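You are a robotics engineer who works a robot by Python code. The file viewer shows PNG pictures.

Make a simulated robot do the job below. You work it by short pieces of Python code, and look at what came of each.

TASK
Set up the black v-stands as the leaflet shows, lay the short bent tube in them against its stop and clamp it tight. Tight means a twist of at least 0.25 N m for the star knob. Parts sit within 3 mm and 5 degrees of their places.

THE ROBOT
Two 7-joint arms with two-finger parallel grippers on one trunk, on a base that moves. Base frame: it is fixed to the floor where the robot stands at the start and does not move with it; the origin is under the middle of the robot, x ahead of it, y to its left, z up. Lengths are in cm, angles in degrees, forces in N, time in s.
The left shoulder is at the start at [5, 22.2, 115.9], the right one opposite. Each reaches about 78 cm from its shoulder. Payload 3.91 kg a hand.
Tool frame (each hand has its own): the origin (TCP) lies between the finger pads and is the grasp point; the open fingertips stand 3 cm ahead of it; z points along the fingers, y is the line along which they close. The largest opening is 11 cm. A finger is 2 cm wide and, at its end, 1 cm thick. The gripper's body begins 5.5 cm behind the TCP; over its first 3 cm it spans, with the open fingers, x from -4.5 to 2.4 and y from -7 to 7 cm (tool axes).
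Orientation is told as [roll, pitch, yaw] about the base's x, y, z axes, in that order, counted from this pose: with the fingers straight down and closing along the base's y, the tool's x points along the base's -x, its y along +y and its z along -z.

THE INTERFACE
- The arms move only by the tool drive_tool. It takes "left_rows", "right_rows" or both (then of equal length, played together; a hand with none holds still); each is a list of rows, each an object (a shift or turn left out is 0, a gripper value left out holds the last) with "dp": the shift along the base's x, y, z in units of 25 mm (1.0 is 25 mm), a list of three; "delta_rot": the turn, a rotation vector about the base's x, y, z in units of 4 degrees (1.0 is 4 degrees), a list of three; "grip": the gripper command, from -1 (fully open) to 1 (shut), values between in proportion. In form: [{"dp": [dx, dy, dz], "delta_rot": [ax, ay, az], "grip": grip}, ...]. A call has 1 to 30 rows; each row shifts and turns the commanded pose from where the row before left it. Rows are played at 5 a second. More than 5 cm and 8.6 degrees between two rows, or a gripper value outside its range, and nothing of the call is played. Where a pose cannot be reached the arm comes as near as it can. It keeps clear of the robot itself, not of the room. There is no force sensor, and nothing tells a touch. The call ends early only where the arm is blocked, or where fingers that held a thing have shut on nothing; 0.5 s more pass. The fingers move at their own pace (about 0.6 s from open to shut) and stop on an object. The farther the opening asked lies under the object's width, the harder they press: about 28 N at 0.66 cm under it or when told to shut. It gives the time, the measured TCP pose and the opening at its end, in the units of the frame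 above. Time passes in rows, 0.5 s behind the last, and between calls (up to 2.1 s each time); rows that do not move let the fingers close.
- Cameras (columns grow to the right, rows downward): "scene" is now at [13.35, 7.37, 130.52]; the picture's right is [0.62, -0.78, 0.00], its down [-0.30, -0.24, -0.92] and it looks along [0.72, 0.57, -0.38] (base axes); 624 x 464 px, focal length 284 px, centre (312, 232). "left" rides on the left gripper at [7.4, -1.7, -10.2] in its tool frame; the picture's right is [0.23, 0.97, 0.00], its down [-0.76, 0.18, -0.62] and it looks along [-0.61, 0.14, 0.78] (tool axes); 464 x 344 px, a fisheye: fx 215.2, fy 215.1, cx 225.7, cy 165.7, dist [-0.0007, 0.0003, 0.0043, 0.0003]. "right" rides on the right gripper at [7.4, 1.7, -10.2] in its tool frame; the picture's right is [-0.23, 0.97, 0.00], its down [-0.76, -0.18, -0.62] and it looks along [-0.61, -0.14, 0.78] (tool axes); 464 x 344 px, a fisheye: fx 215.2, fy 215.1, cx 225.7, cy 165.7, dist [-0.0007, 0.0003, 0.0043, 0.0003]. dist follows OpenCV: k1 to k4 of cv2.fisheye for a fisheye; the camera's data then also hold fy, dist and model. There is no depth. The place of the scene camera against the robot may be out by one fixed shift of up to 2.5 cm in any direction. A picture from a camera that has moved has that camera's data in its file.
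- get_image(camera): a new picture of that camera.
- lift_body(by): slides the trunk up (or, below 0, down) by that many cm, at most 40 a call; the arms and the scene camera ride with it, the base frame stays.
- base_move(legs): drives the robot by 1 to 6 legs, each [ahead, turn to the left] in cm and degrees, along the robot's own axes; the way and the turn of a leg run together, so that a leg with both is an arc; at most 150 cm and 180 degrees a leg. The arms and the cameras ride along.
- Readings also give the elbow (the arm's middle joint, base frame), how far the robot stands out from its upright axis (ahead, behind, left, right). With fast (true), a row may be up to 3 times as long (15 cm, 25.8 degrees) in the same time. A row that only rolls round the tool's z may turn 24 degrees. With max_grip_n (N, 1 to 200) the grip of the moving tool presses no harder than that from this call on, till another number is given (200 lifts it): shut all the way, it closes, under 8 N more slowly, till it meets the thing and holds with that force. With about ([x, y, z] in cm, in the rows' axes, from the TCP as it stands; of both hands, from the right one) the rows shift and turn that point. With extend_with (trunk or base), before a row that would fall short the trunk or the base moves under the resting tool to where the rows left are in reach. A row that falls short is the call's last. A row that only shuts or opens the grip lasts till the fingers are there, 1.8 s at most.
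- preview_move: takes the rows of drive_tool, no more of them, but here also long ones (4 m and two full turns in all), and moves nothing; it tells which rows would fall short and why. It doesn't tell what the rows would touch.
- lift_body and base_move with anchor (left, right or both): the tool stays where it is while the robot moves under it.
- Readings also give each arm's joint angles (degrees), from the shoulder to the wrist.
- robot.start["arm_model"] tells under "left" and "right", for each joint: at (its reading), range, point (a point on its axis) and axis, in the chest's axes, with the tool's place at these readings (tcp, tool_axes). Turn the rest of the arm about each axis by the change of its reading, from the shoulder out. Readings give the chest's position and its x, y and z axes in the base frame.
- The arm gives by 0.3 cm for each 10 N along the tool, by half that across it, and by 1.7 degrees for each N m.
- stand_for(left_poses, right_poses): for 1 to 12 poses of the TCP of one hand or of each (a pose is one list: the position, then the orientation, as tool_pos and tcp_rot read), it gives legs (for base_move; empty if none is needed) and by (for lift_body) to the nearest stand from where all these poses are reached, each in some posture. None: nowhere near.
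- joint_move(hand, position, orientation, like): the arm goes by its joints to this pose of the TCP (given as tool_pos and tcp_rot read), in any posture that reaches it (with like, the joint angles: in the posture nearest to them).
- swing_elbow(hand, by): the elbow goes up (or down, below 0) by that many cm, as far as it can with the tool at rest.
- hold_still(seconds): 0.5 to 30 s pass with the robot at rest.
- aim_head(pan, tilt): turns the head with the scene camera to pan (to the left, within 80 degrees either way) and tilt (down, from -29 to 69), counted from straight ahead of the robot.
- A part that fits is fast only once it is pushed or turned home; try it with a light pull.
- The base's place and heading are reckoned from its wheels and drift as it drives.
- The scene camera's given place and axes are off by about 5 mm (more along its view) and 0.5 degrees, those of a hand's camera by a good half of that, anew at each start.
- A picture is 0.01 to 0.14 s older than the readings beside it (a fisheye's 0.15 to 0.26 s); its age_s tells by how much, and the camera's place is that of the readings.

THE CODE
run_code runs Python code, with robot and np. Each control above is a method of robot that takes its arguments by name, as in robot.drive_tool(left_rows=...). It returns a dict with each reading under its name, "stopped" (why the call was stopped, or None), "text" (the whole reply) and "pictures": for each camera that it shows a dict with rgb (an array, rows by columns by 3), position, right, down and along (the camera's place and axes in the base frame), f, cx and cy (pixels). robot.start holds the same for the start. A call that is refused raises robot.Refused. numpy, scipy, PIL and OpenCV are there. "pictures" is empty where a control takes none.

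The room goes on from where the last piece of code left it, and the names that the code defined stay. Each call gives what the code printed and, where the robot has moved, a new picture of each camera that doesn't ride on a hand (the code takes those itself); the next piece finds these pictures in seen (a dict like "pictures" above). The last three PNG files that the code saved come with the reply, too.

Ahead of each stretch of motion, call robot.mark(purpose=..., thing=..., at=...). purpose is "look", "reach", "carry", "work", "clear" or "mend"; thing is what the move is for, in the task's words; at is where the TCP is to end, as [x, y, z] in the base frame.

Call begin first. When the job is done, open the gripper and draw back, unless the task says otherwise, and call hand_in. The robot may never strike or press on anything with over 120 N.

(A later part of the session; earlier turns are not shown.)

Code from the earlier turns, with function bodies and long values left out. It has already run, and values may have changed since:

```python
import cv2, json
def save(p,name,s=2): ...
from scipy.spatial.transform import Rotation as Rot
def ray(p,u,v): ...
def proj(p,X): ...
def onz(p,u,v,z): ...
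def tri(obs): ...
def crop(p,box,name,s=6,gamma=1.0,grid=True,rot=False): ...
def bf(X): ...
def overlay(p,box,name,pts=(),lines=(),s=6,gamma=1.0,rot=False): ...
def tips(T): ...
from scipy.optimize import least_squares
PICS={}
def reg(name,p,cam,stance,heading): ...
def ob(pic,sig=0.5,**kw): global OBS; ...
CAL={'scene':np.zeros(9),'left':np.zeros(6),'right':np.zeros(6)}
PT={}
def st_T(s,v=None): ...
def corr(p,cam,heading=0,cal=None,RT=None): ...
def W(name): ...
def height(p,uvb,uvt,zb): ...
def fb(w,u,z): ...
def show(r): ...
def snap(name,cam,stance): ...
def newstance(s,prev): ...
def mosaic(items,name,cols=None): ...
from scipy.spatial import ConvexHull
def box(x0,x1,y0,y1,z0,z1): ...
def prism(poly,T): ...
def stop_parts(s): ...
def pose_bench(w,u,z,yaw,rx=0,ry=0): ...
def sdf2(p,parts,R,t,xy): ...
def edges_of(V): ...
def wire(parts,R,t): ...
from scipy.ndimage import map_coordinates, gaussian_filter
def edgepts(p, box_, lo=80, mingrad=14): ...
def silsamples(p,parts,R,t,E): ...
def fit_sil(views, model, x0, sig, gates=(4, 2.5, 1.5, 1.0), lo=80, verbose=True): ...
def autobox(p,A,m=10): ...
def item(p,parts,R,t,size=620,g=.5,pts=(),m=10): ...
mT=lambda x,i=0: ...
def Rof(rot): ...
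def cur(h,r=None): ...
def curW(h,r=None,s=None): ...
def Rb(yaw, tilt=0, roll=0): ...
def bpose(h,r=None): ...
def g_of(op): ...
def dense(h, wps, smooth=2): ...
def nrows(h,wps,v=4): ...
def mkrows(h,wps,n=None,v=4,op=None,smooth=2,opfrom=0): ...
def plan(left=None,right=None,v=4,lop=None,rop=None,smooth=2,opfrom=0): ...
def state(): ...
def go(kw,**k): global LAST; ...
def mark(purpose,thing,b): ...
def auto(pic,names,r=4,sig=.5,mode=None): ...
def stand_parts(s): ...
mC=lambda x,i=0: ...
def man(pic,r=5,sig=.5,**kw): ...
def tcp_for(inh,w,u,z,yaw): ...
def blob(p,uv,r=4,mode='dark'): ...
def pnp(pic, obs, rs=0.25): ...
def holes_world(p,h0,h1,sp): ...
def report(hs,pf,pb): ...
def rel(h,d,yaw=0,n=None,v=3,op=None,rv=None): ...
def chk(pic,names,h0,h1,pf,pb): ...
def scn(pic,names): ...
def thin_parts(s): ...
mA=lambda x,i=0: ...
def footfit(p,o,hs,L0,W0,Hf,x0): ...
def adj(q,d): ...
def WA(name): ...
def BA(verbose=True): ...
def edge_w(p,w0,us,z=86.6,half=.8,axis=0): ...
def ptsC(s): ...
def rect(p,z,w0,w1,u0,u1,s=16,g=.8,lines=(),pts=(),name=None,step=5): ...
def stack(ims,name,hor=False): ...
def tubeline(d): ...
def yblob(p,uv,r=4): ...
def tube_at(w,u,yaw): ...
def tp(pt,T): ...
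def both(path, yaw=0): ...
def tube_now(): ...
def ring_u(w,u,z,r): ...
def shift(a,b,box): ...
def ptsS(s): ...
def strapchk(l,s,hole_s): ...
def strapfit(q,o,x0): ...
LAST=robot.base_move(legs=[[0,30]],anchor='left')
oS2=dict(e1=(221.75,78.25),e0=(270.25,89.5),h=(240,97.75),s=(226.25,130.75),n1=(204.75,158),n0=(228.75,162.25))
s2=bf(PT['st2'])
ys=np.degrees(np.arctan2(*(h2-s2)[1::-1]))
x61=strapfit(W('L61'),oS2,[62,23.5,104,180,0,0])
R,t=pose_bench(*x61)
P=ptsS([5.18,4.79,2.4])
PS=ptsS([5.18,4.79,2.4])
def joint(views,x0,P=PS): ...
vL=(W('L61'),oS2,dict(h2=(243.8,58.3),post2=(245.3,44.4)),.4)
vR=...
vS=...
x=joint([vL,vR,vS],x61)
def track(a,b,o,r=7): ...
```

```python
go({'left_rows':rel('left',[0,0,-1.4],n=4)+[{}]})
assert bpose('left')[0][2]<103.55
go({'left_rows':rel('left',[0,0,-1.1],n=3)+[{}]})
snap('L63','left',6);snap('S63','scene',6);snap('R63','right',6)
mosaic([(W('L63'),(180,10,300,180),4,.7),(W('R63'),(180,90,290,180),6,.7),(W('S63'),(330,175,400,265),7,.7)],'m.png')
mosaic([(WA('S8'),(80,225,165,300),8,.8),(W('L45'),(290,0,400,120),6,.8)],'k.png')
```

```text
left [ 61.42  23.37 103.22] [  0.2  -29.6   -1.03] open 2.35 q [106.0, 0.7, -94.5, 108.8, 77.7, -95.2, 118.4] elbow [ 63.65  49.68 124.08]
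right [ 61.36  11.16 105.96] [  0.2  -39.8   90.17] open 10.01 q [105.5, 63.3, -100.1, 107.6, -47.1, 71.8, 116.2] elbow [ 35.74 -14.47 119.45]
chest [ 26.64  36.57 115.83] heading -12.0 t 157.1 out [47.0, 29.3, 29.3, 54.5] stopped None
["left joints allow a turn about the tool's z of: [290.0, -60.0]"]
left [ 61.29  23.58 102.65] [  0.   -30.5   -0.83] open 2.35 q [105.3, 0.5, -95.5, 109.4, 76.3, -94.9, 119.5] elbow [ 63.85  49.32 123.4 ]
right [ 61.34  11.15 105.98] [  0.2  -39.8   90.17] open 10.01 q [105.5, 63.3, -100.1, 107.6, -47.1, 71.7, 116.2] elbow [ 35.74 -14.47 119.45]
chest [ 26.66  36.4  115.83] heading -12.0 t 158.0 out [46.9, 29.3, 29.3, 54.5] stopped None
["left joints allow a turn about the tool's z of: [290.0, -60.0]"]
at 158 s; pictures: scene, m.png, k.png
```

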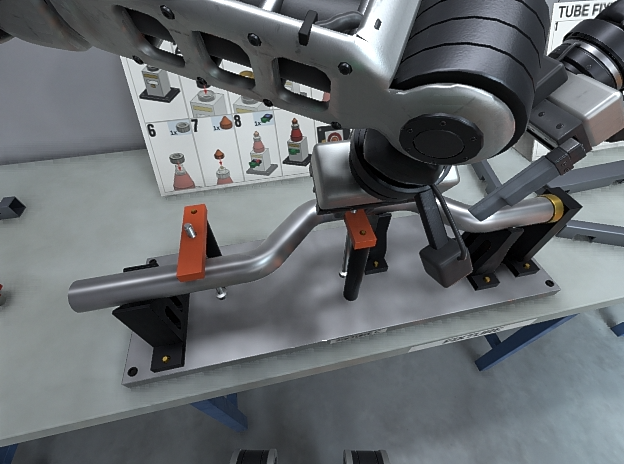

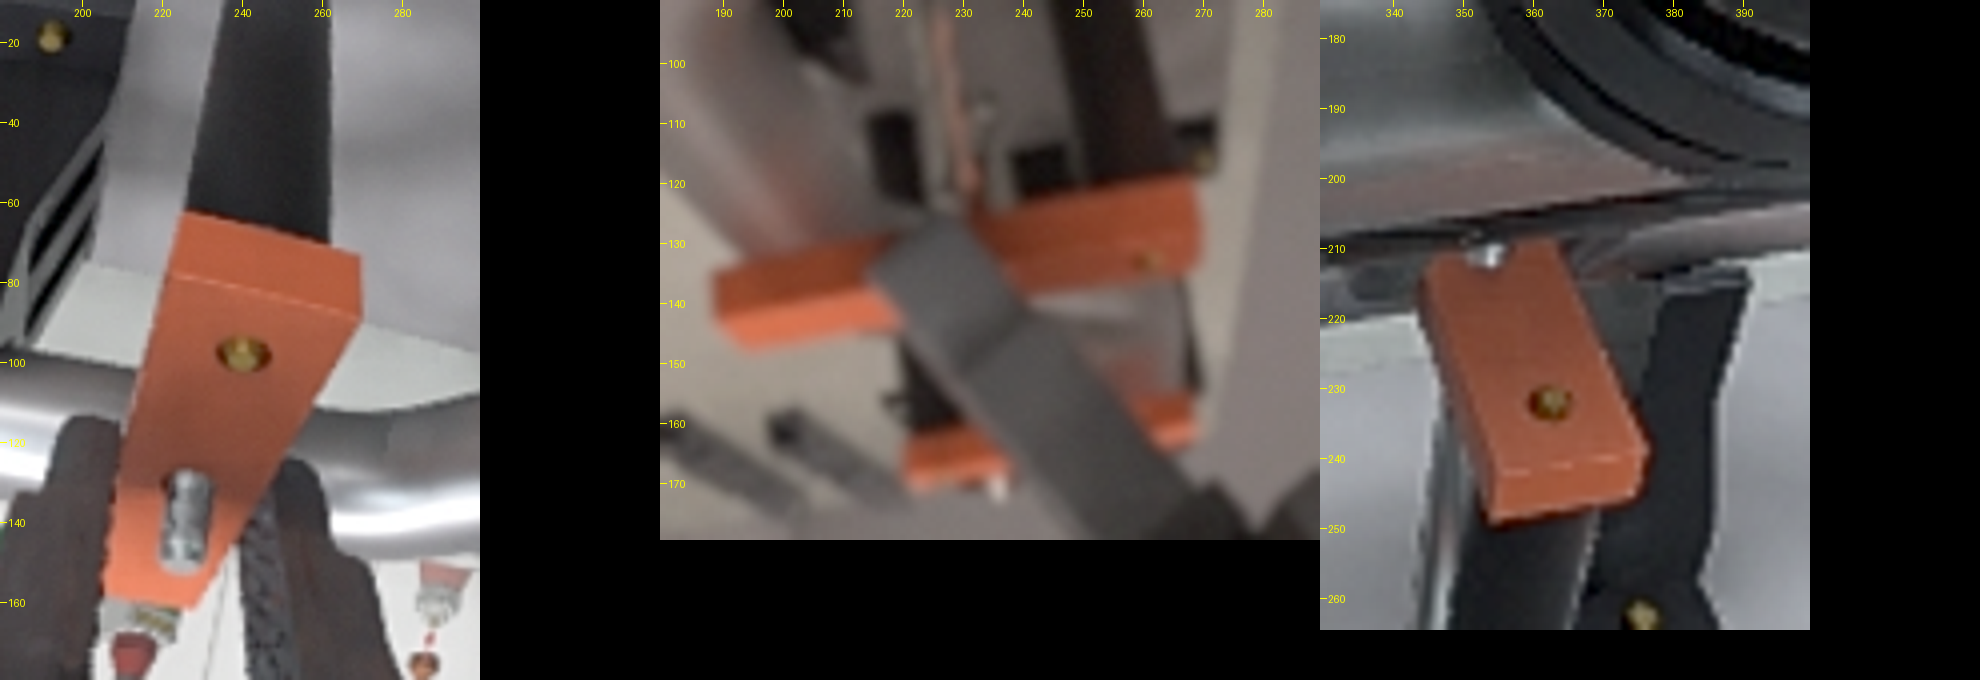

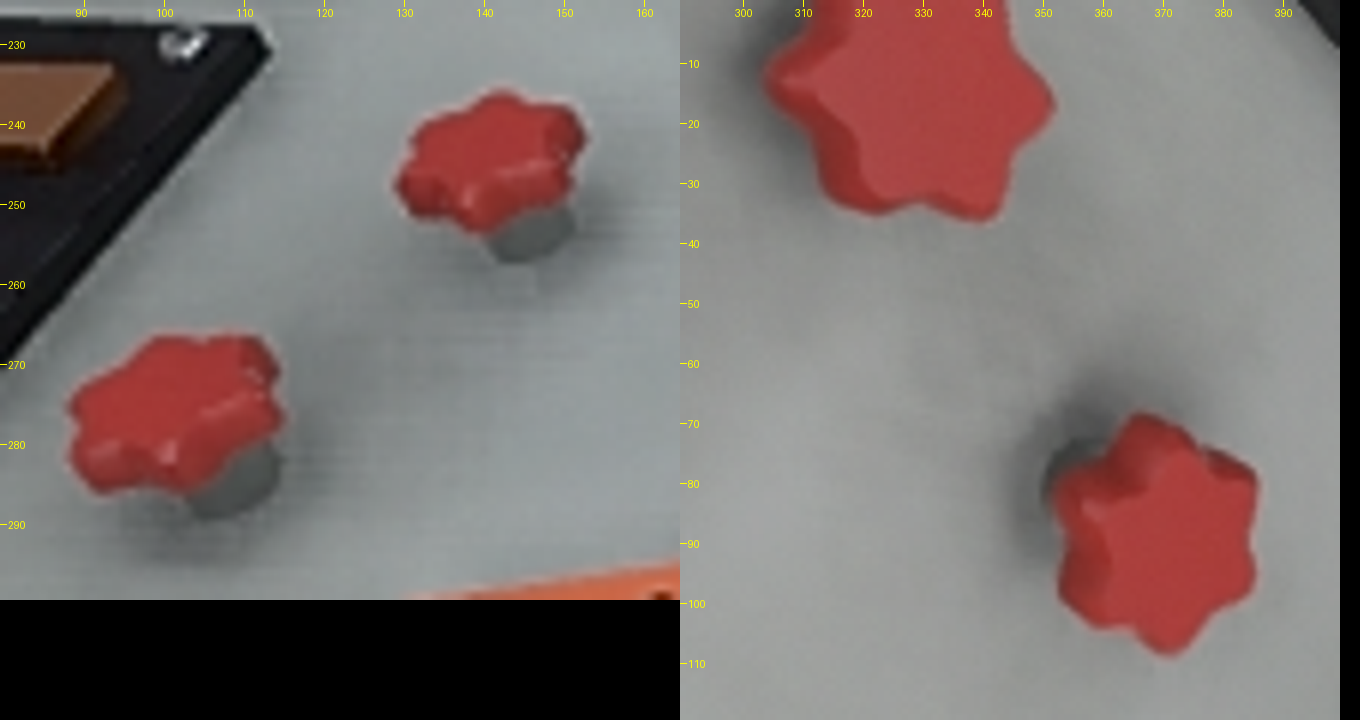

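```python
def redness(p):
    a=p['rgb'].astype(float)+4; return np.clip(((a[...,0]-a[...,1])/(a[...,0]+a[...,1])-.08)/.32,0,1)
def star(x,n=72):
    # x: w,u,ztop,phase,R,depth,thick
    t=np.linspace(0,2*np.pi,n,endpoint=False); r=x[4]-x[5]*(1-np.cos(6*t))/2; t=t+np.radians(x[3])
    ring=lambda k,z:np.array([fb(x[0]+(a-k)*np.cos(b),x[1]+(a-k)*np.sin(b),z) for a,b in zip(r,t)])
    return [ring(.15,x[2]),ring(0,x[2]-.2),ring(0,x[2]-x[6]+.2),ring(.15,x[2]-x[6])]
def starmask(p,x,bx,ss=6):
    m=np.zeros(((bx[3]-bx[1])*ss,(bx[2]-bx[0])*ss),np.uint8); Q=[np.round(((proj(p,r)-bx[:2]+.5)*ss-.5)*16).astype(np.int32) for r in star(x)]
    for q in Q: cv2.fillPoly(m,[q],255,cv2.LINE_AA,4)
    for a,b in zip(Q[:-1],Q[1:]):
        for i in range(len(a)): cv2.fillConvexPoly(m,np.array([a[i-1],a[i],b[i],b[i-1]]),255,cv2.LINE_AA,4)
    return cv2.resize(m.astype(np.float32)/255,None,fx=1/ss,fy=1/ss,interpolation=cv2.INTER_AREA)
def starfit(ps,x0,sig=(1,1,.5,30,.2,.2,.3)):
    x=np.array(x0,float); sig=np.array(sig); st=np.array([.04,.04,.04,1.5,.04,.04,.06]); B=[np.array(autobox(p,np.vstack(star(x)),8)) for p in ps]; Rd=[redness(p)[b[1]:b[3],b[0]:b[2]] for p,b in zip(ps,B)]
    for s in(3,3,2,2,1.5,1,1,1,1):
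        f=lambda x:np.r_[np.concatenate([(gaussian_filter(starmask(p,x,b),np.hypot(s,.6))-gaussian_filter(r,s)).ravel()/.25 for p,b,r in zip(ps,B,Rd)]),(x-x0)/sig]
        r0=f(x); J=np.array([(f(x+st*e)-f(x-st*e))/(2*(st@e)) for e in np.eye(7)]).T; x=x-np.linalg.lstsq(J,r0,rcond=None)[0]
    print('star',x,round(.5*np.sum(f(x)**2),1)); return x,np.sum(f(x)**2)
K=[]
for ps,uv in(([WA('S8'),W('L45'),WA('L22')],[(100.5,273),(332,12),(45,26)]),([WA('S8'),W('L45'),WA('L8'),WA('L22')],[(140.5,242.5),(372,91),(270,22),(83,39)])):
    c=bf(tri([(p,*q) for p,q in zip(ps,uv)])[0]); print(c)
    K.append(min([starfit(ps,[*c,ph,2.2,.45,1.3]) for ph in(0,20,40)],key=lambda a:a[1])[0])
print(K)
mosaic([(p,autobox(p,np.vstack(star(k)),10),7,.8,dict(lines=[list(r)+[r[0]] for r in star(k)[1:3]])) for k in K for p in(WA('S8'),W('L45'),WA('L22'))],'k.png',3)
mark('clear','clamp strap',[61,24,109])
go({'left_rows':rel('left',[0,0,.45])+[{'grip':g_of(4.4)}]+rel('left',[0,0,5],n=2)})
snap('L64','left',6);snap('S64','scene',6);snap('R64','right',6)
mosaic([(W('L64'),(180,0,300,170),4,.7),(W('R64'),(180,90,290,180),6,.7),(W('S64'),(320,165,400,265),7,.7)],'m.png')
```

```text
[61.33 79.03 87.29]
star [61.08 78.87 87.4  33.06  2.07  0.38  1.15] 606.7
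star [61.08 78.87 87.39 33.06  2.07  0.38  1.15] 605.6
star [61.08 78.87 87.4  33.09  2.07  0.39  1.16] 605.3
[69.19 75.8  87.41]
star [69.19 75.82 87.5  13.96  2.06  0.43  1.3 ] 520.9
star [69.19 75.82 87.5  13.98  2.06  0.43  1.3 ] 520.2
star [ 69.19  75.82  87.5  103.96   1.64  -0.42   1.29] 537.8
[array([61.08, 78.87, 87.4 , 33.09,  2.07,  0.39,  1.16]), array([69.19, 75.82, 87.5 , 13.98,  2.06,  0.43,  1.3 ])]
left [ 61.54  23.58 107.73] [  0.   -29.9   -0.83] open 4.36 q [110.2, 1.6, -90.1, 107.3, 82.6, -97.7, 115.3] elbow [ 63.44  49.98 126.06]
right [ 61.4   11.16 105.95] [  0.2  -39.8   90.17] open 10.01 q [105.4, 63.3, -100.1, 107.6, -47.2, 71.7, 116.2] elbow [ 35.78 -14.66 119.5 ]
chest [ 26.66  36.42 115.86] heading -12.0 t 159.5 out [47.0, 29.3, 29.3, 54.5] stopped None
["left joints allow a turn about the tool's z of: [280.0, -60.0]"]
at 159 s; pictures: scene, k.png, m.png
```

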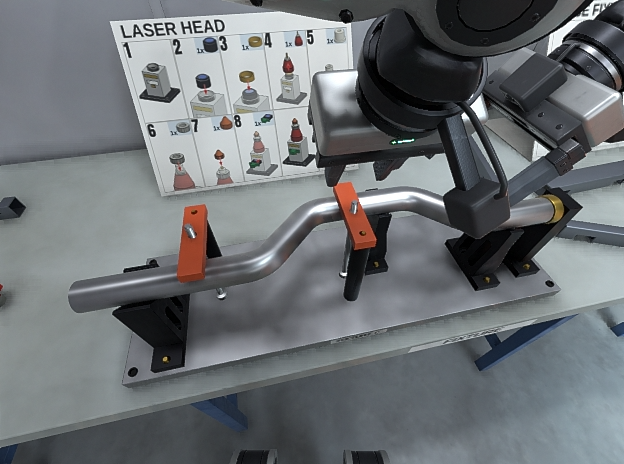

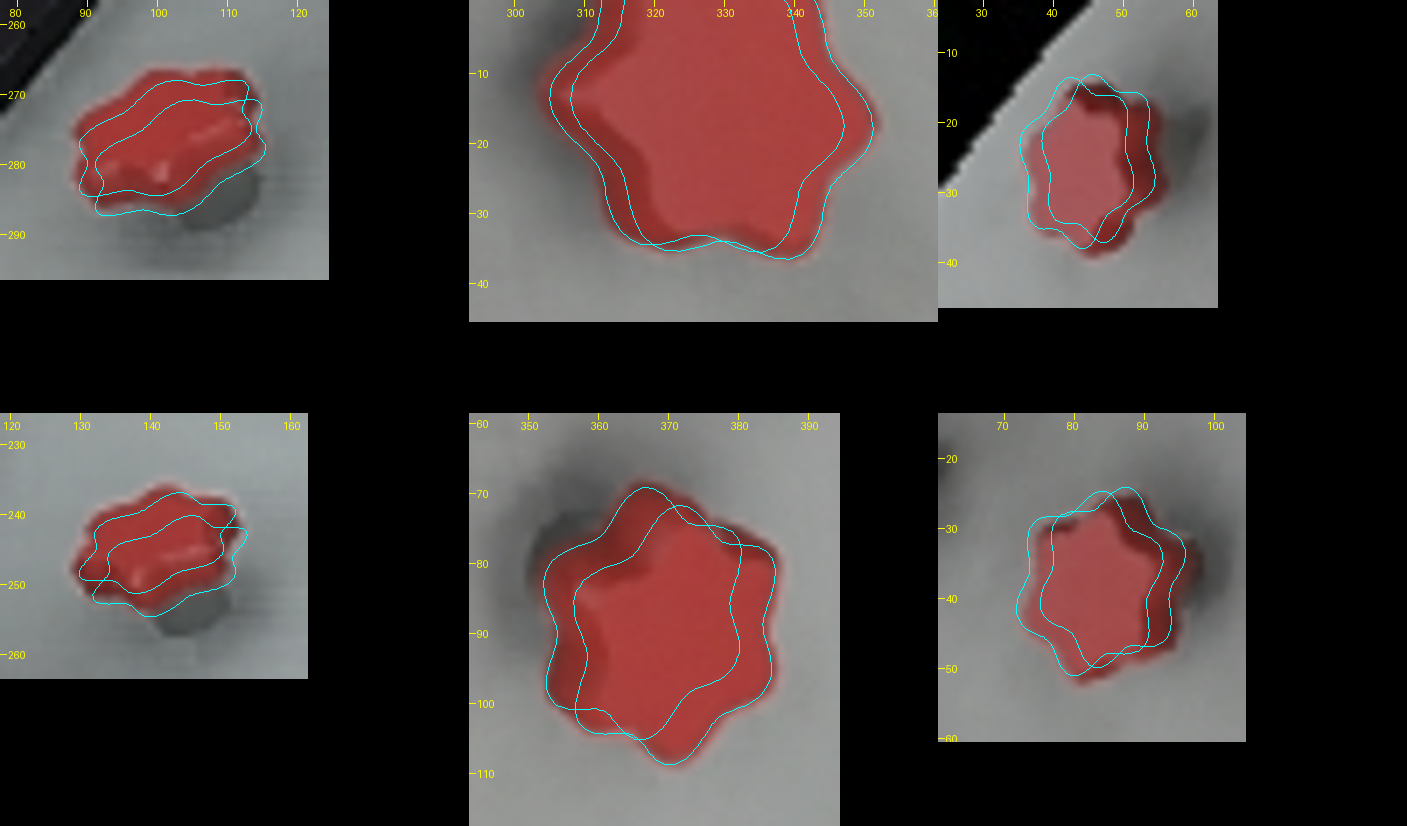

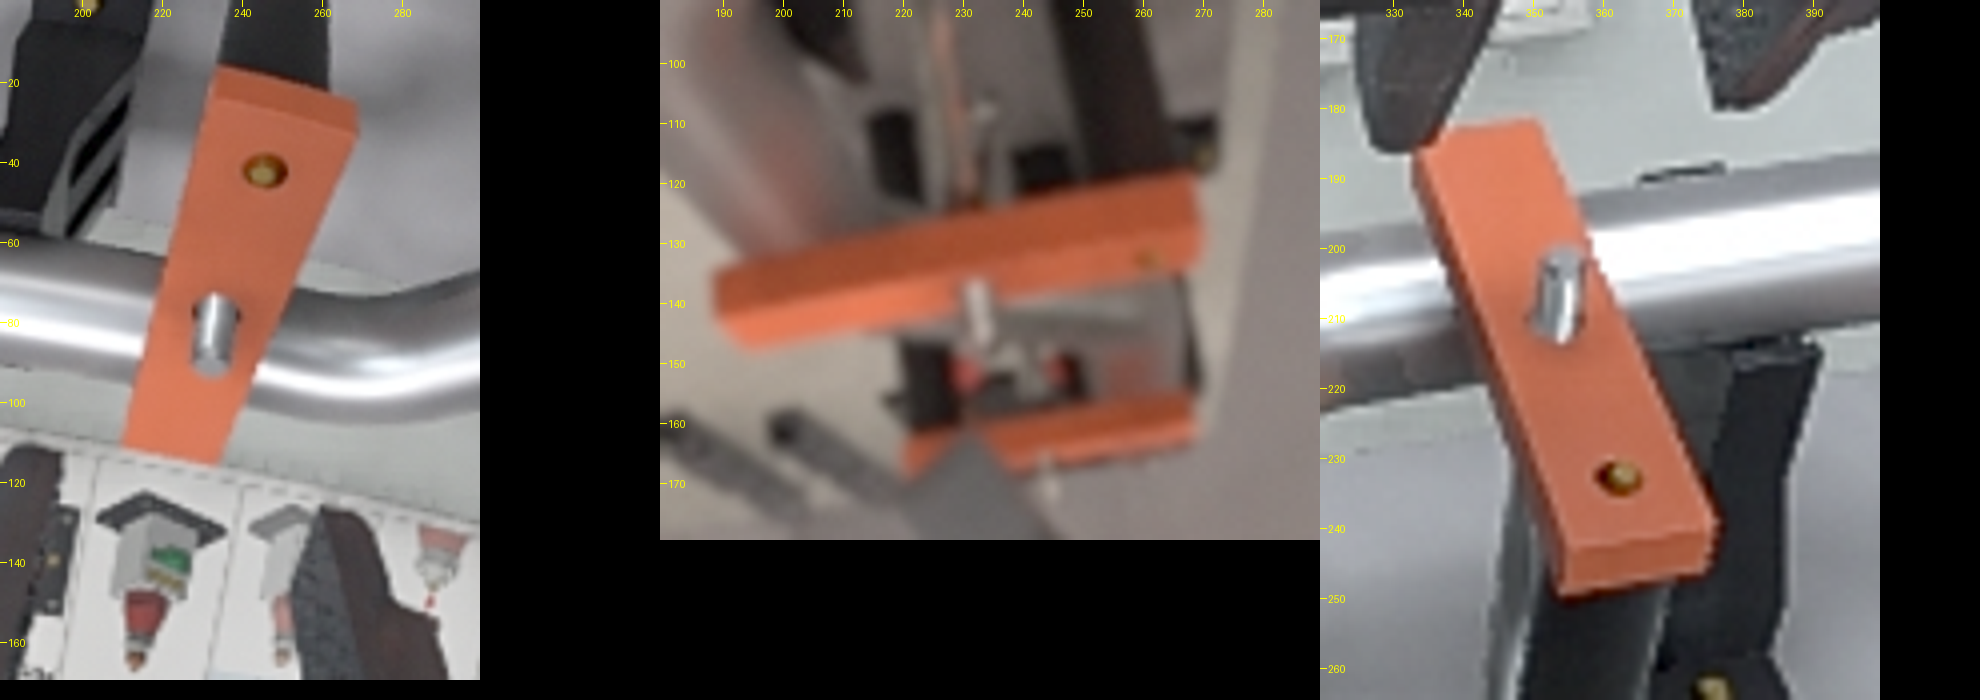

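```python
k=K[0]; mark('reach','star knob',[k[0],k[1],88.9])
kw=plan(left=[([63,30,109],Rb(3,25)),([62,66,107],Rb(28,2)),([k[0],k[1],99],Rb(k[3])),([k[0],k[1],92],None)],lop=6,smooth=3); kw['left_rows'].append({})
pv=robot.preview_move(**kw)['text']; print(pv,len(kw['left_rows'])); assert pv.startswith('every')
go(kw); snap('L65','left',6);snap('S65','scene',6);snap('R65','right',6)
k=starfit([W('L65')],[k[0],k[1],87.6,k[3],2.06,.42,1.3],sig=(1,1,.02,30,.2,.2,.3))[0]
mosaic([(W('L65'),(150,40,300,190),5,.8,dict(lines=[list(r)+[r[0]] for r in star(k)[1:3]])),(W('R65'),(180,100,290,195),8,.7,dict(pts=[PT['st1'],PT['st2']]))],'m.png')
```

```text
every row is in reach 19
left [60.92 78.79 92.07] [-0.2  -0.1  32.97] open 5.96 q [97.6, 111.7, -105.4, 119.2, 83.4, -83.9, 53.2] elbow [ 33.28  87.01 114.16]
right [ 61.25  11.11 105.91] [  0.3  -39.9   90.07] open 10.01 q [105.7, 63.4, -100.9, 107.7, -47.1, 71.3, 115.8] elbow [ 35.85 -14.67 119.87]
chest [ 26.64  36.42 116.07] heading -12.0 t 163.6 out [47.0, 29.3, 56.1, 54.5] stopped None
["left joints allow a turn about the tool's z of: [220.0, -120.0]"]
star [60.76 78.93 87.6  33.66  2.1   0.47  1.34] 10.9
at 164 s; pictures: scene, m.png
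```

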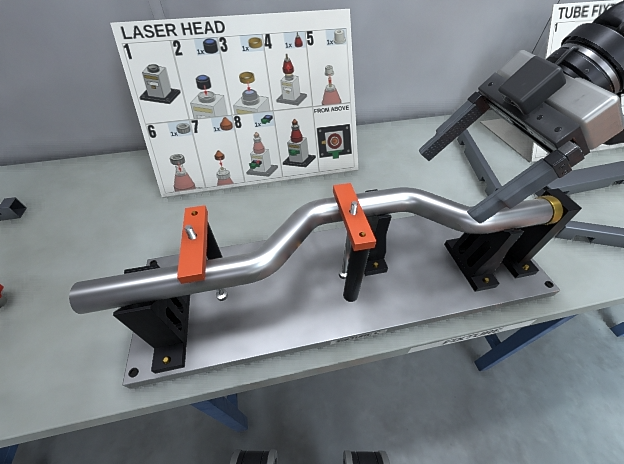

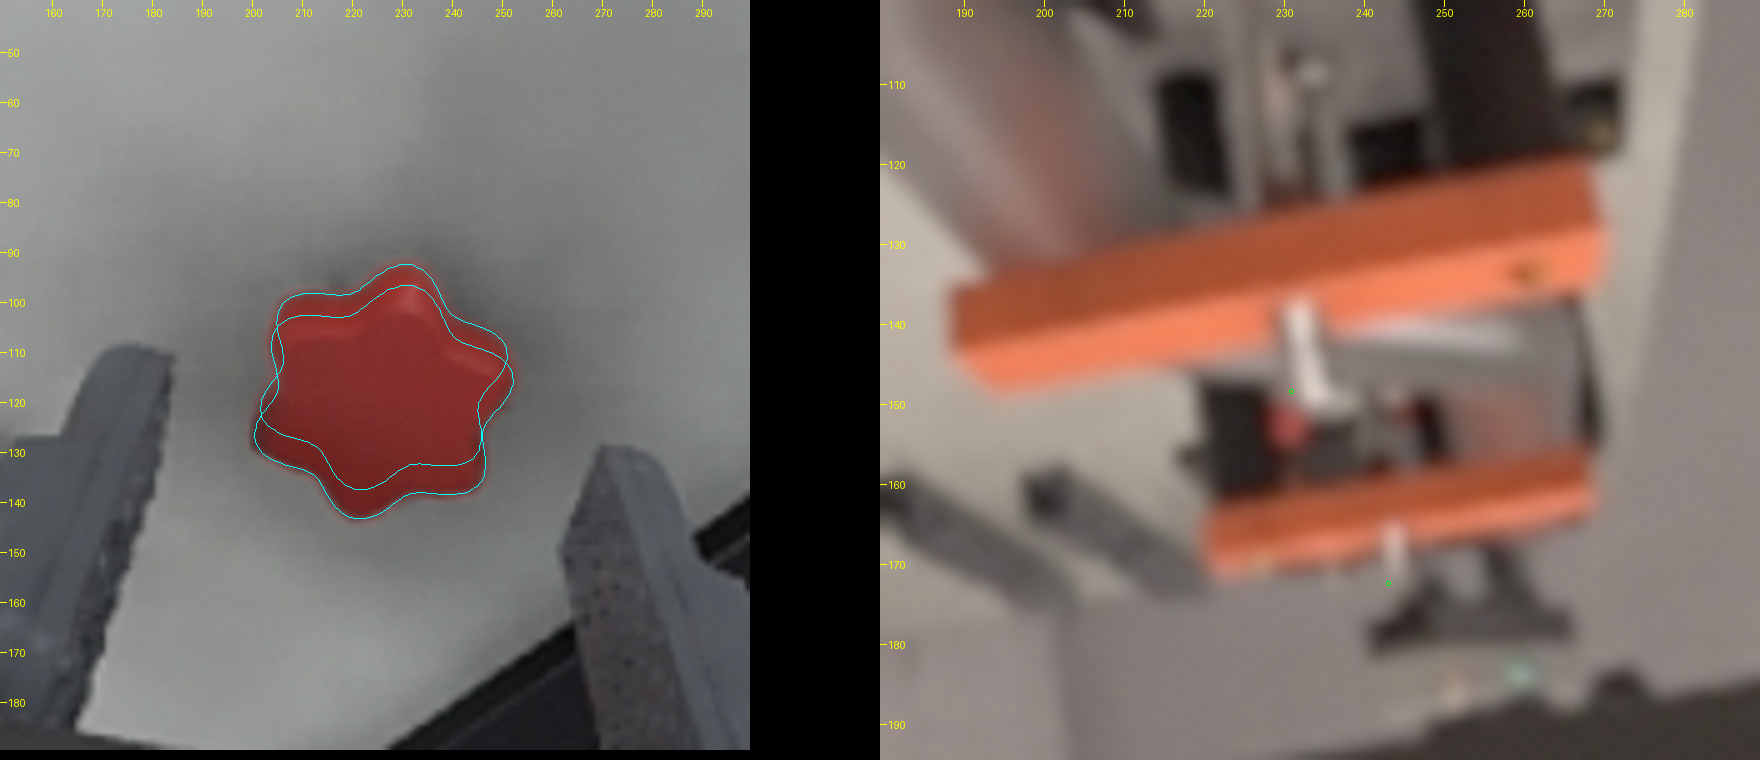

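```python
l0,e0=bpose('left')
go({'left_rows':rel('left',[k[0]-l0[0],k[1]-l0[1],88.9-l0[2]],k[3]-e0[2],n=2)+[{},{}]})
snap('L66','left',6)
k2=starfit([W('L65'),W('L66')],k,sig=(1,1,1,30,.2,.2,.3))[0]
k3=starfit([W('L66')],k,sig=(1,1,.02,30,.2,.2,.3))[0]
def intool(k,pic):
    q=W(pic); c=CAL['left']; Mc=np.c_[q['right'],q['down'],q['along']]
    Mt=np.array([[.2265,.974,0],[-.7617,.1771,-.6232],[-.6072,.1412,.7819]]).T; pos=np.array([7.4,-1.7,-10.2])+Mt@c[:3]; Mt=Mt@Rot.from_rotvec(np.radians(c[3:])).as_matrix()
    return pos+Mt@Mc.T@(fb(*k[:3])-q['position'])
print(intool(k2,'L66'),intool(k3,'L66'))
mosaic([(W('L66'),(150,60,300,200),6,.8,dict(lines=[list(r)+[r[0]] for r in star(k3)[1:3]]))],'m.png')
```

```text
left [60.93 78.91 88.99] [-0.1  -0.2  33.87] open 5.96 q [95.1, 110.2, -110.1, 117.4, 81.1, -77.1, 54.4] elbow [ 33.96  86.84 114.57]
right [ 61.26  11.12 105.94] [  0.1  -39.7   90.17] open 10.01 q [105.8, 63.4, -100.9, 107.7, -47.1, 71.3, 115.8] elbow [ 35.85 -14.67 119.87]
chest [ 26.64  36.42 116.07] heading -12.0 t 164.5 out [47.0, 29.3, 56.3, 54.5] stopped None
["left joints allow a turn about the tool's z of: [220.0, -120.0]"]
star [60.62 78.81 87.95 33.8   2.05  0.45  1.29] 47.8
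star [60.75 78.97 87.6  33.9   2.12  0.46  1.29] 21.8
[0.28 0.01 0.97] [0.08 0.07 1.32]
at 165 s; pictures: scene, m.png
```

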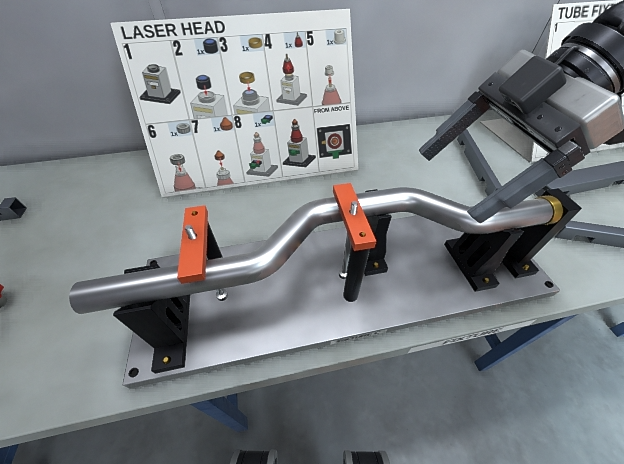

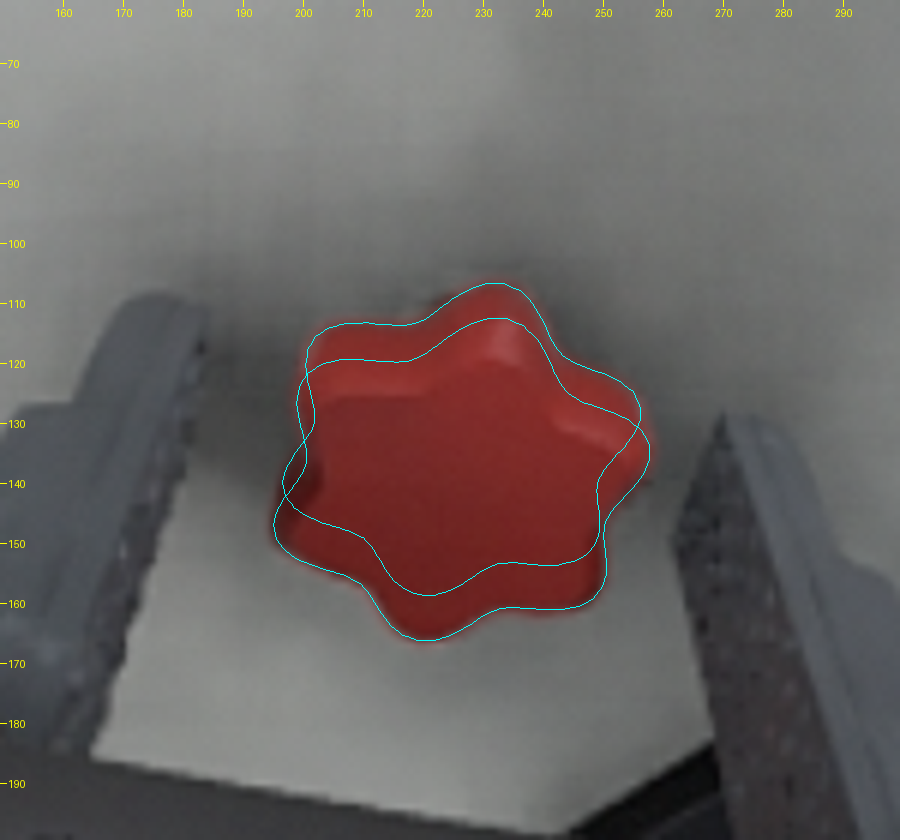

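```python
go({'left_rows':rel('left',[-.2,-.1,0])+[{'grip':1}]+[{}]})
snap('L67','left',6); zgK=bpose('left')[0][2]
k3=starfit([W('L67')],k2,sig=(1,1,.02,30,.2,.2,.3))[0]
t=np.linspace(0,np.pi/6,200); af=2*np.max((k3[4]-k3[5]*(1+np.cos(6*t))/2)*np.cos(t)); sc=(LAST['left_opening']+.03)/af
cam=bf(W('L67')['position']); kk=cam+(k3[:3]-cam)*sc; inK=intool(kk,'L67'); print('across',af,'scale',sc,kk,inK,intool(k3,'L67'))
assert 3.2<LAST['left_opening']<3.9 and np.abs(inK[:2]).max()<.3
s1=bf(PT['st1']); mark('carry','star knob',[s1[0],s1[1],106])
l0=bpose('left')[0]; RK=Rb(66); b=np.r_[s1[:2],s1[2]+(zgK-84.75)+1.8]-bf(RK@np.r_[inK[:2],0])
kw=plan(left=[(l0+[0,0,5],None),([61.5,66,108.5],Rb(50)),(b+[0,2,1],RK),(b,RK)],smooth=2.5); kw['left_rows']+=[{},{}]
pv=robot.preview_move(**kw)['text']; print(pv); assert pv.startswith('every')
go(kw); snap('L68','left',6);snap('S68','scene',6);snap('R68','right',6)
def vline(n): return [PT[n]+[0,0,-1.5],PT[n]+[0,0,6]]
def kview(i,n,name='m.png'):
    c=lambda p,a,b:tuple(int(v) for v in np.r_[proj(p,PT[n]+[0,0,1.5])-[a,b],proj(p,PT[n]+[0,0,1.5])+[a,b]])
    L_,S_,R_=W('L%d'%i),scn('S%d'%i,['bFL','bFR']),W('R%d'%i); o=dict(pts=[PT[n]],lines=[vline(n)])
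    mosaic([(L_,(180,70,275,180),6,.7,o),(S_,c(S_,35,40),8,.7,o),(R_,c(R_,25,27),12,.7,o)],name)
kview(68,'st1')
```

```text
left [60.57 78.73 88.9 ] [-0.1  -0.3  33.77] open 3.87 q [94.8, 110.6, -110.2, 118.0, 80.9, -76.8, 54.5] elbow [ 33.59  86.76 114.73]
right [ 61.26  11.12 105.93] [  0.1  -39.7   90.17] open 10.01 q [105.8, 63.4, -100.9, 107.7, -47.1, 71.3, 115.8] elbow [ 35.85 -14.67 119.87]
chest [ 26.64  36.42 116.07] heading -12.0 t 165.6 out [47.0, 29.3, 56.2, 54.5] stopped None
["left joints allow a turn about the tool's z of: [220.0, -120.0]"]
star [60.59 78.87 87.95 33.77  2.07  0.43  1.16] 87.4
across 3.715245481405338 scale 1.0497287513084534 [60.84 79.14 87.4 ] [-0.24  0.11  1.36] [0.12 0.03 0.81]
every row is in reach
left [ 62.07  41.65 107.68] [-0.    0.3  66.27] open 3.87 q [106.4, 41.7, -85.2, 121.6, 108.9, -96.5, 159.8] elbow [ 62.22  70.17 122.45]
right [ 61.26  11.13 105.94] [  0.1  -39.7   90.17] open 10.01 q [106.0, 63.3, -100.8, 107.6, -46.9, 71.6, 116.0] elbow [ 35.53 -14.51 119.61]
chest [ 26.56  36.54 115.8 ] heading -12.0 t 168.9 out [47.0, 29.3, 46.6, 54.5] stopped None
["left joints allow a turn about the tool's z of: [330.0, -10.0]"]
pnp S68 [ 0.02 -0.01  0.02  0.   -0.01 -0.02] res [-0. -0.  0.  0.]
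at 169 s; pictures: scene, m.png
```

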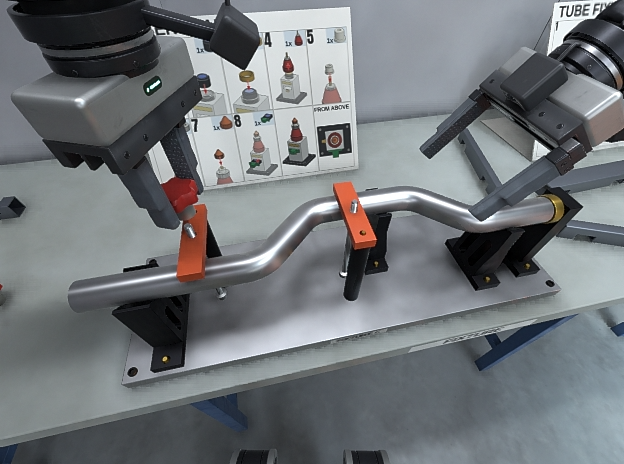

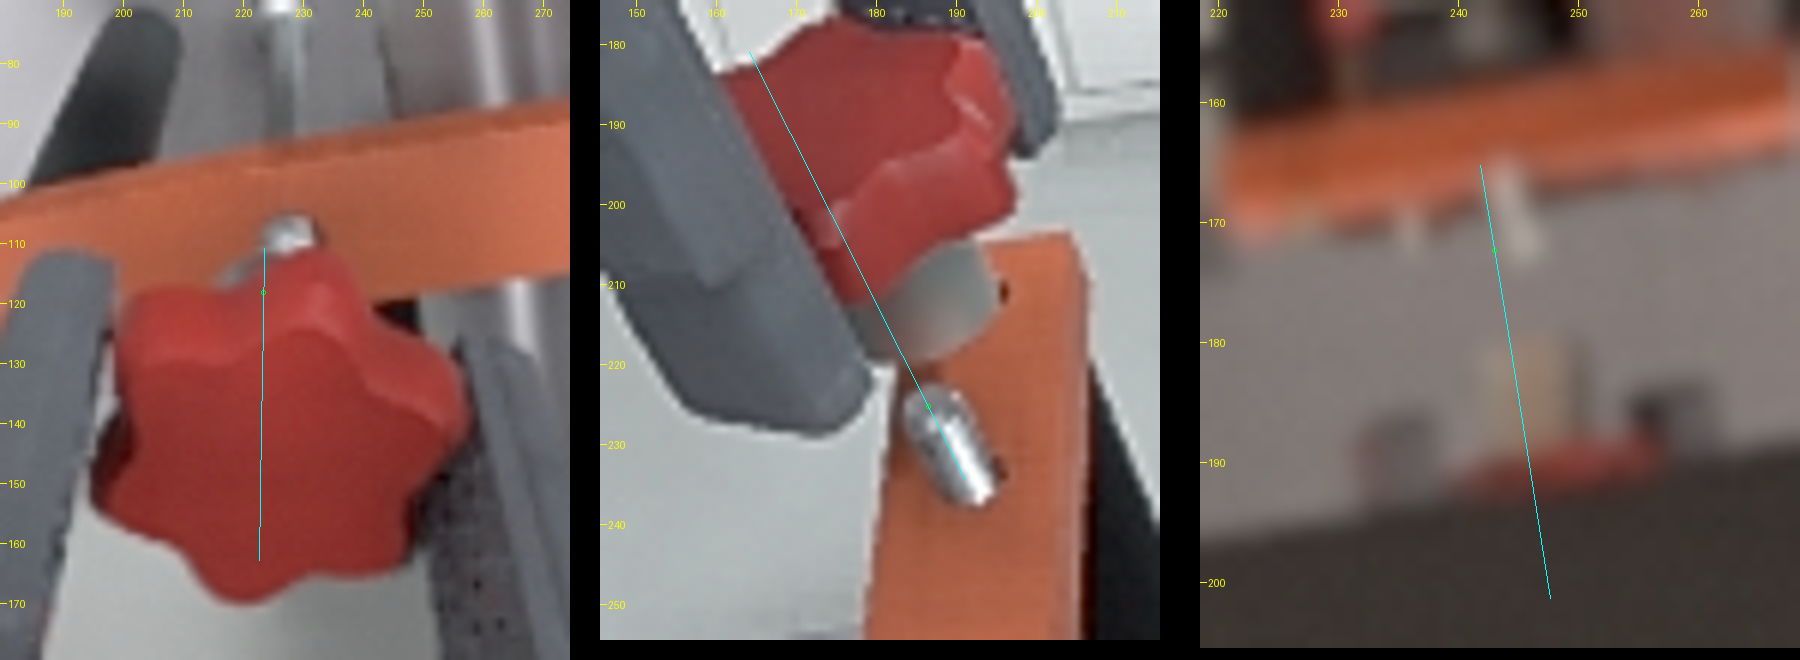

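```python
qS=scn('S68',['bFL','bFR']); qR=W('R68'); qL=W('L68')
def align(p,X,uv):
    o,d=ray(p,*uv); v=X-o; return adj(p,np.r_[v-d*(v@d),0,0,0])
qS=align(qS,PT['st1'],(186.9,225.1)); qR=align(qR,PT['st1'],(245.3,172.7)); qL=align(qL,PT['st1']-[0,0,1.5],(227.8,109.8))
kL=starfit([W('L67')],k3,sig=(1,1,.02,30,.2,.2,.3))[0]; cL=proj(W('L67'),fb(*kL[:3])); print('star top centre px',cL)
def circ_d(p,c,r,pts):
    a=np.linspace(0,2*np.pi,200); q=proj(p,[fb(c[0]+r*np.cos(t),c[1]+r*np.sin(t),c[2]) for t in a]); eq=ConvexHull(q).equations
    return (np.array(pts)@eq[:,:2].T+eq[:,2]).max(1)
arc=[(179.4,219.6),(182.9,219.8),(187.3,218.5),(191.7,216),(194.8,212)]
def f(x): return np.r_[circ_d(qS,x[:3],x[3],arc)/.5,(proj(qR,fb(*x[:3]))-(245.0,180.0))/[.5,.7],(proj(qL,fb(x[0],x[1],x[2]+x[4]))-cL)/.7,(x[3]-.95)/.07,(x[4]-3)/.3]
s=least_squares(f,[62.3,41.8,103.3,.95,3]); print(s.x,s.cost,np.sqrt(np.diag(np.linalg.inv(s.jac.T@s.jac))),'stud',s1); hub=s.x
kx=[hub[0],hub[1],hub[2]+hub[4],66.3,2.08,.45,1.3]
def ring_z(c,r): return [fb(c[0]+r*np.cos(t),c[1]+r*np.sin(t),c[2]) for t in np.linspace(0,2*np.pi,25)]
o=dict(lines=[list(r)+[r[0]] for r in star(kx)[1:3]]+[ring_z(hub,hub[3]),vline('st1')])
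mosaic([(qL,(180,70,275,180),6,.7,o),(qS,(146,165,216,245),8,.7,o),(qR,(219,152,269,206),12,.7,o)],'m.png')
```

```text
pnp S68 [ 0.02 -0.01  0.02  0.   -0.01 -0.02] res [-0. -0.  0.  0.]
star [60.59 78.88 87.94 33.76  2.07  0.43  1.16] 87.2
star top centre px [225.35 146.97]
[ 62.39  41.79 103.41   0.98   3.23] 1.626815641809074 [0.04 0.05 0.07 0.05 0.12] stud [ 62.2   42.08 101.8 ]
at 169 s; pictures: m.png
```

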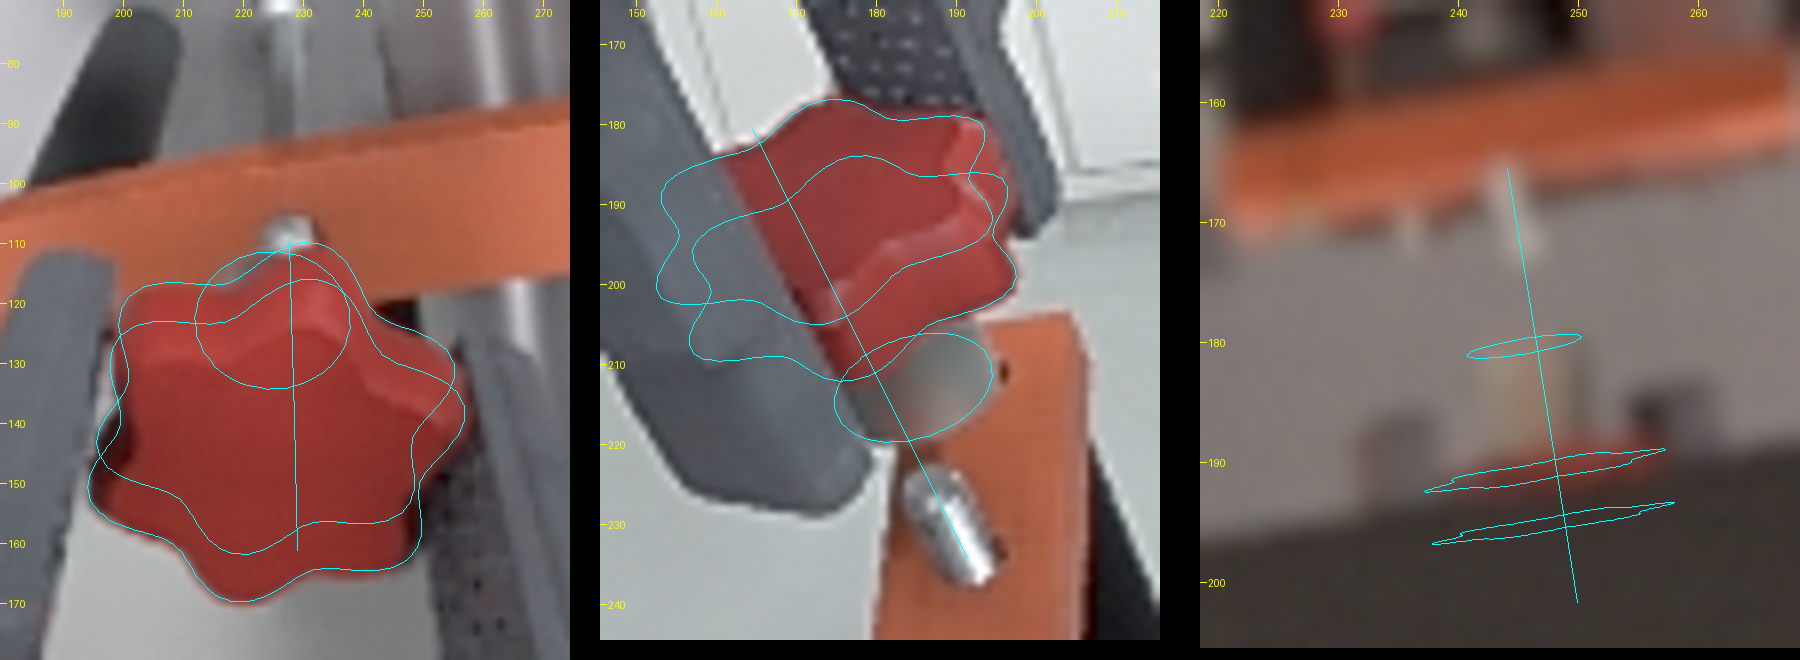

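```python
go({'left_rows':rel('left',[-.19,.29,-1.2],n=2,rv=[0,0,0])+[{},{}]})
snap('L69','left',6);snap('S69','scene',6);snap('R69','right',6)
tS=track('S68','S69',dict(a=(190,192),b=(178,199)),8); tL=track('L68','L69',dict(nut=(226.5,69),post=(203,75)),7); print(tS,tL)
hub2=hub[:3]+[-.19,.29,-1.2]; kx=[hub2[0],hub2[1],hub2[2]+hub[4],66.3,2.08,.45,1.3]
o=dict(lines=[list(r)+[r[0]] for r in star(kx)[1:3]]+[ring_z(hub2,hub[3]),vline('st1')])
def same(q,n): q=dict(q); q['rgb']=PICS[n]['p']['rgb']; return q
print(shift('S68','S69',(170,250,215,290)),shift('R68','R69',(185,115,275,150)))
mosaic([(W('L69'),(180,50,275,180),5,.7),(same(qS,'S69'),(146,165,216,245),8,.7,o),(same(qR,'R69'),(219,152,269,206),12,.7,dict(lines=[vline('st1')]))],'m.png')
```

```text
left [ 61.87  42.11 106.32] [ 0.1   0.2  66.17] open 3.87 q [105.0, 42.8, -86.0, 123.5, 107.3, -95.4, 160.2] elbow [ 62.    70.67 121.75]
right [ 61.26  11.11 105.93] [  0.1  -39.9   90.07] open 10.01 q [106.0, 63.4, -100.8, 107.6, -46.9, 71.6, 116.0] elbow [ 35.53 -14.51 119.61]
chest [ 26.57  36.53 115.8 ] heading -12.0 t 169.9 out [47.0, 29.3, 47.0, 54.5] stopped None
["left joints allow a turn about the tool's z of: [330.0, -10.0]"]
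{'a': array([189.81, 203.57]), 'b': array([178.07, 211.12])} {'nut': array([224.01,  69.2 ]), 'post': array([199.91,  75.16])}
(array([0.01, 0.03]), 0.993) (array([-0.05, -0.  ]), 0.997)
at 170 s; pictures: scene, m.png
```

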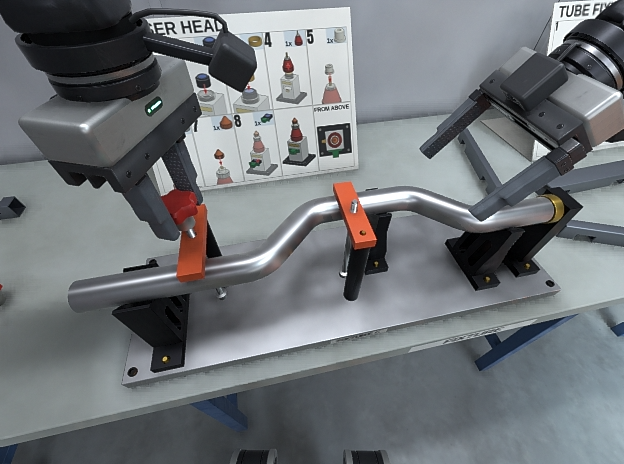

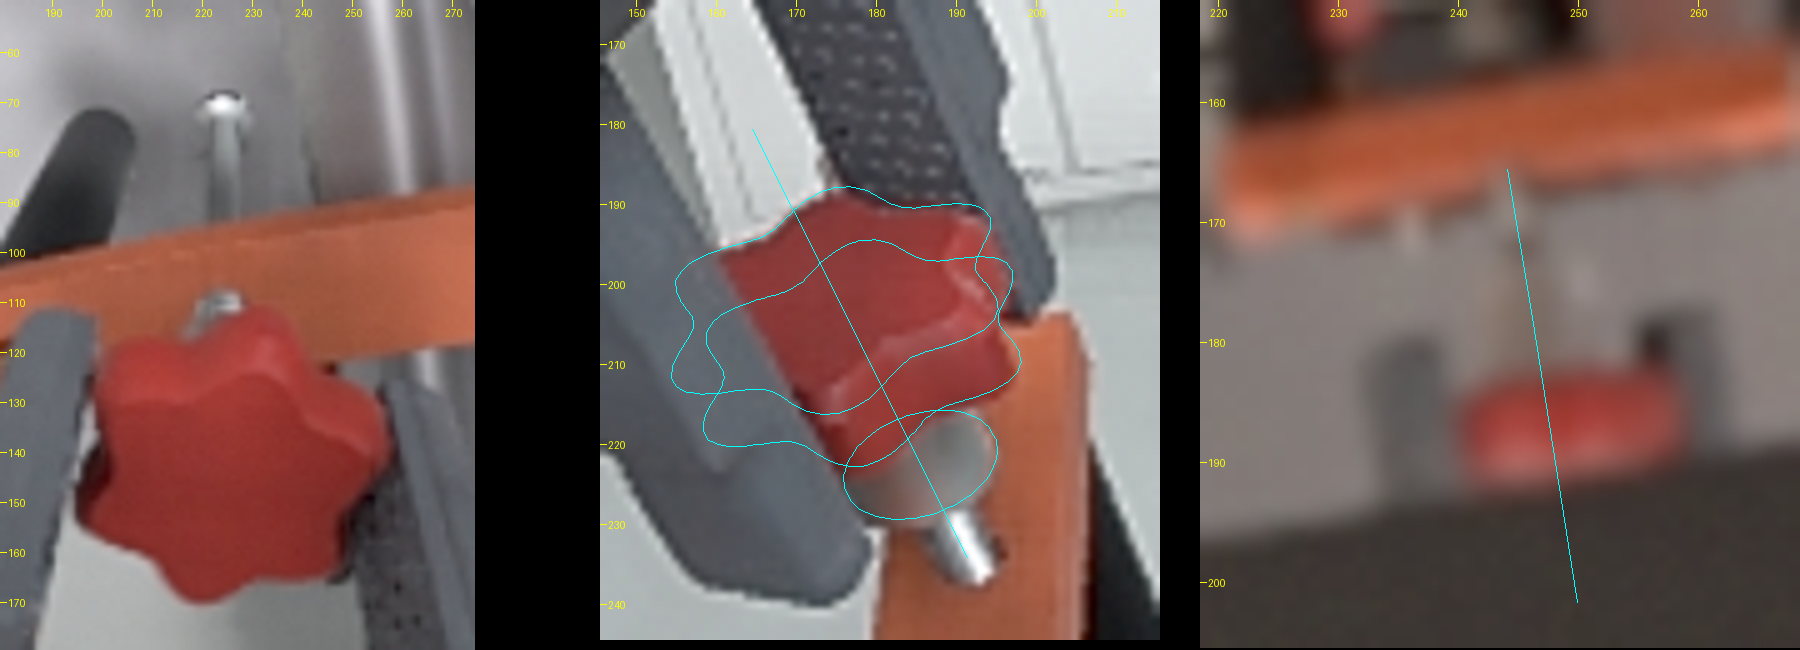

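```python
go({'left_rows':rel('left',[.07,-.06,-.2])+rel('left',[0,0,-.6],n=3)+[{},{}]})
snap('L70','left',6);snap('S70','scene',6);snap('R70','right',6)
print(track('S69','S70',tS,8),track('R69','R70',dict(f=(236,181)),4))
mosaic([(W('L70'),(180,50,275,180),5,.7),(same(qS,'S70'),(146,175,216,255),8,.7,dict(lines=[vline('st1')])),(same(qR,'R70'),(219,152,269,206),12,.7,dict(lines=[vline('st1')]))],'m.png')
```

```text
left [ 61.92  42.17 105.65] [ 0.    0.4  66.07] open 3.87 q [104.0, 43.2, -86.5, 123.9, 106.0, -94.6, 159.9] elbow [ 61.67  70.95 121.29]
right [ 61.26  11.09 105.92] [  0.1  -39.9   90.17] open 10.01 q [106.0, 63.4, -100.8, 107.6, -46.9, 71.6, 116.0] elbow [ 35.53 -14.51 119.61]
chest [ 26.56  36.51 115.8 ] heading -12.0 t 171.2 out [47.0, 29.3, 47.1, 54.5] stopped None
["left joints allow a turn about the tool's z of: [330.0, -10.0]"]
{'a': array([191.65, 208.62]), 'b': array([180.45, 215.85])} {'f': array([234.53, 178.66])}
at 171 s; pictures: scene, m.png
```

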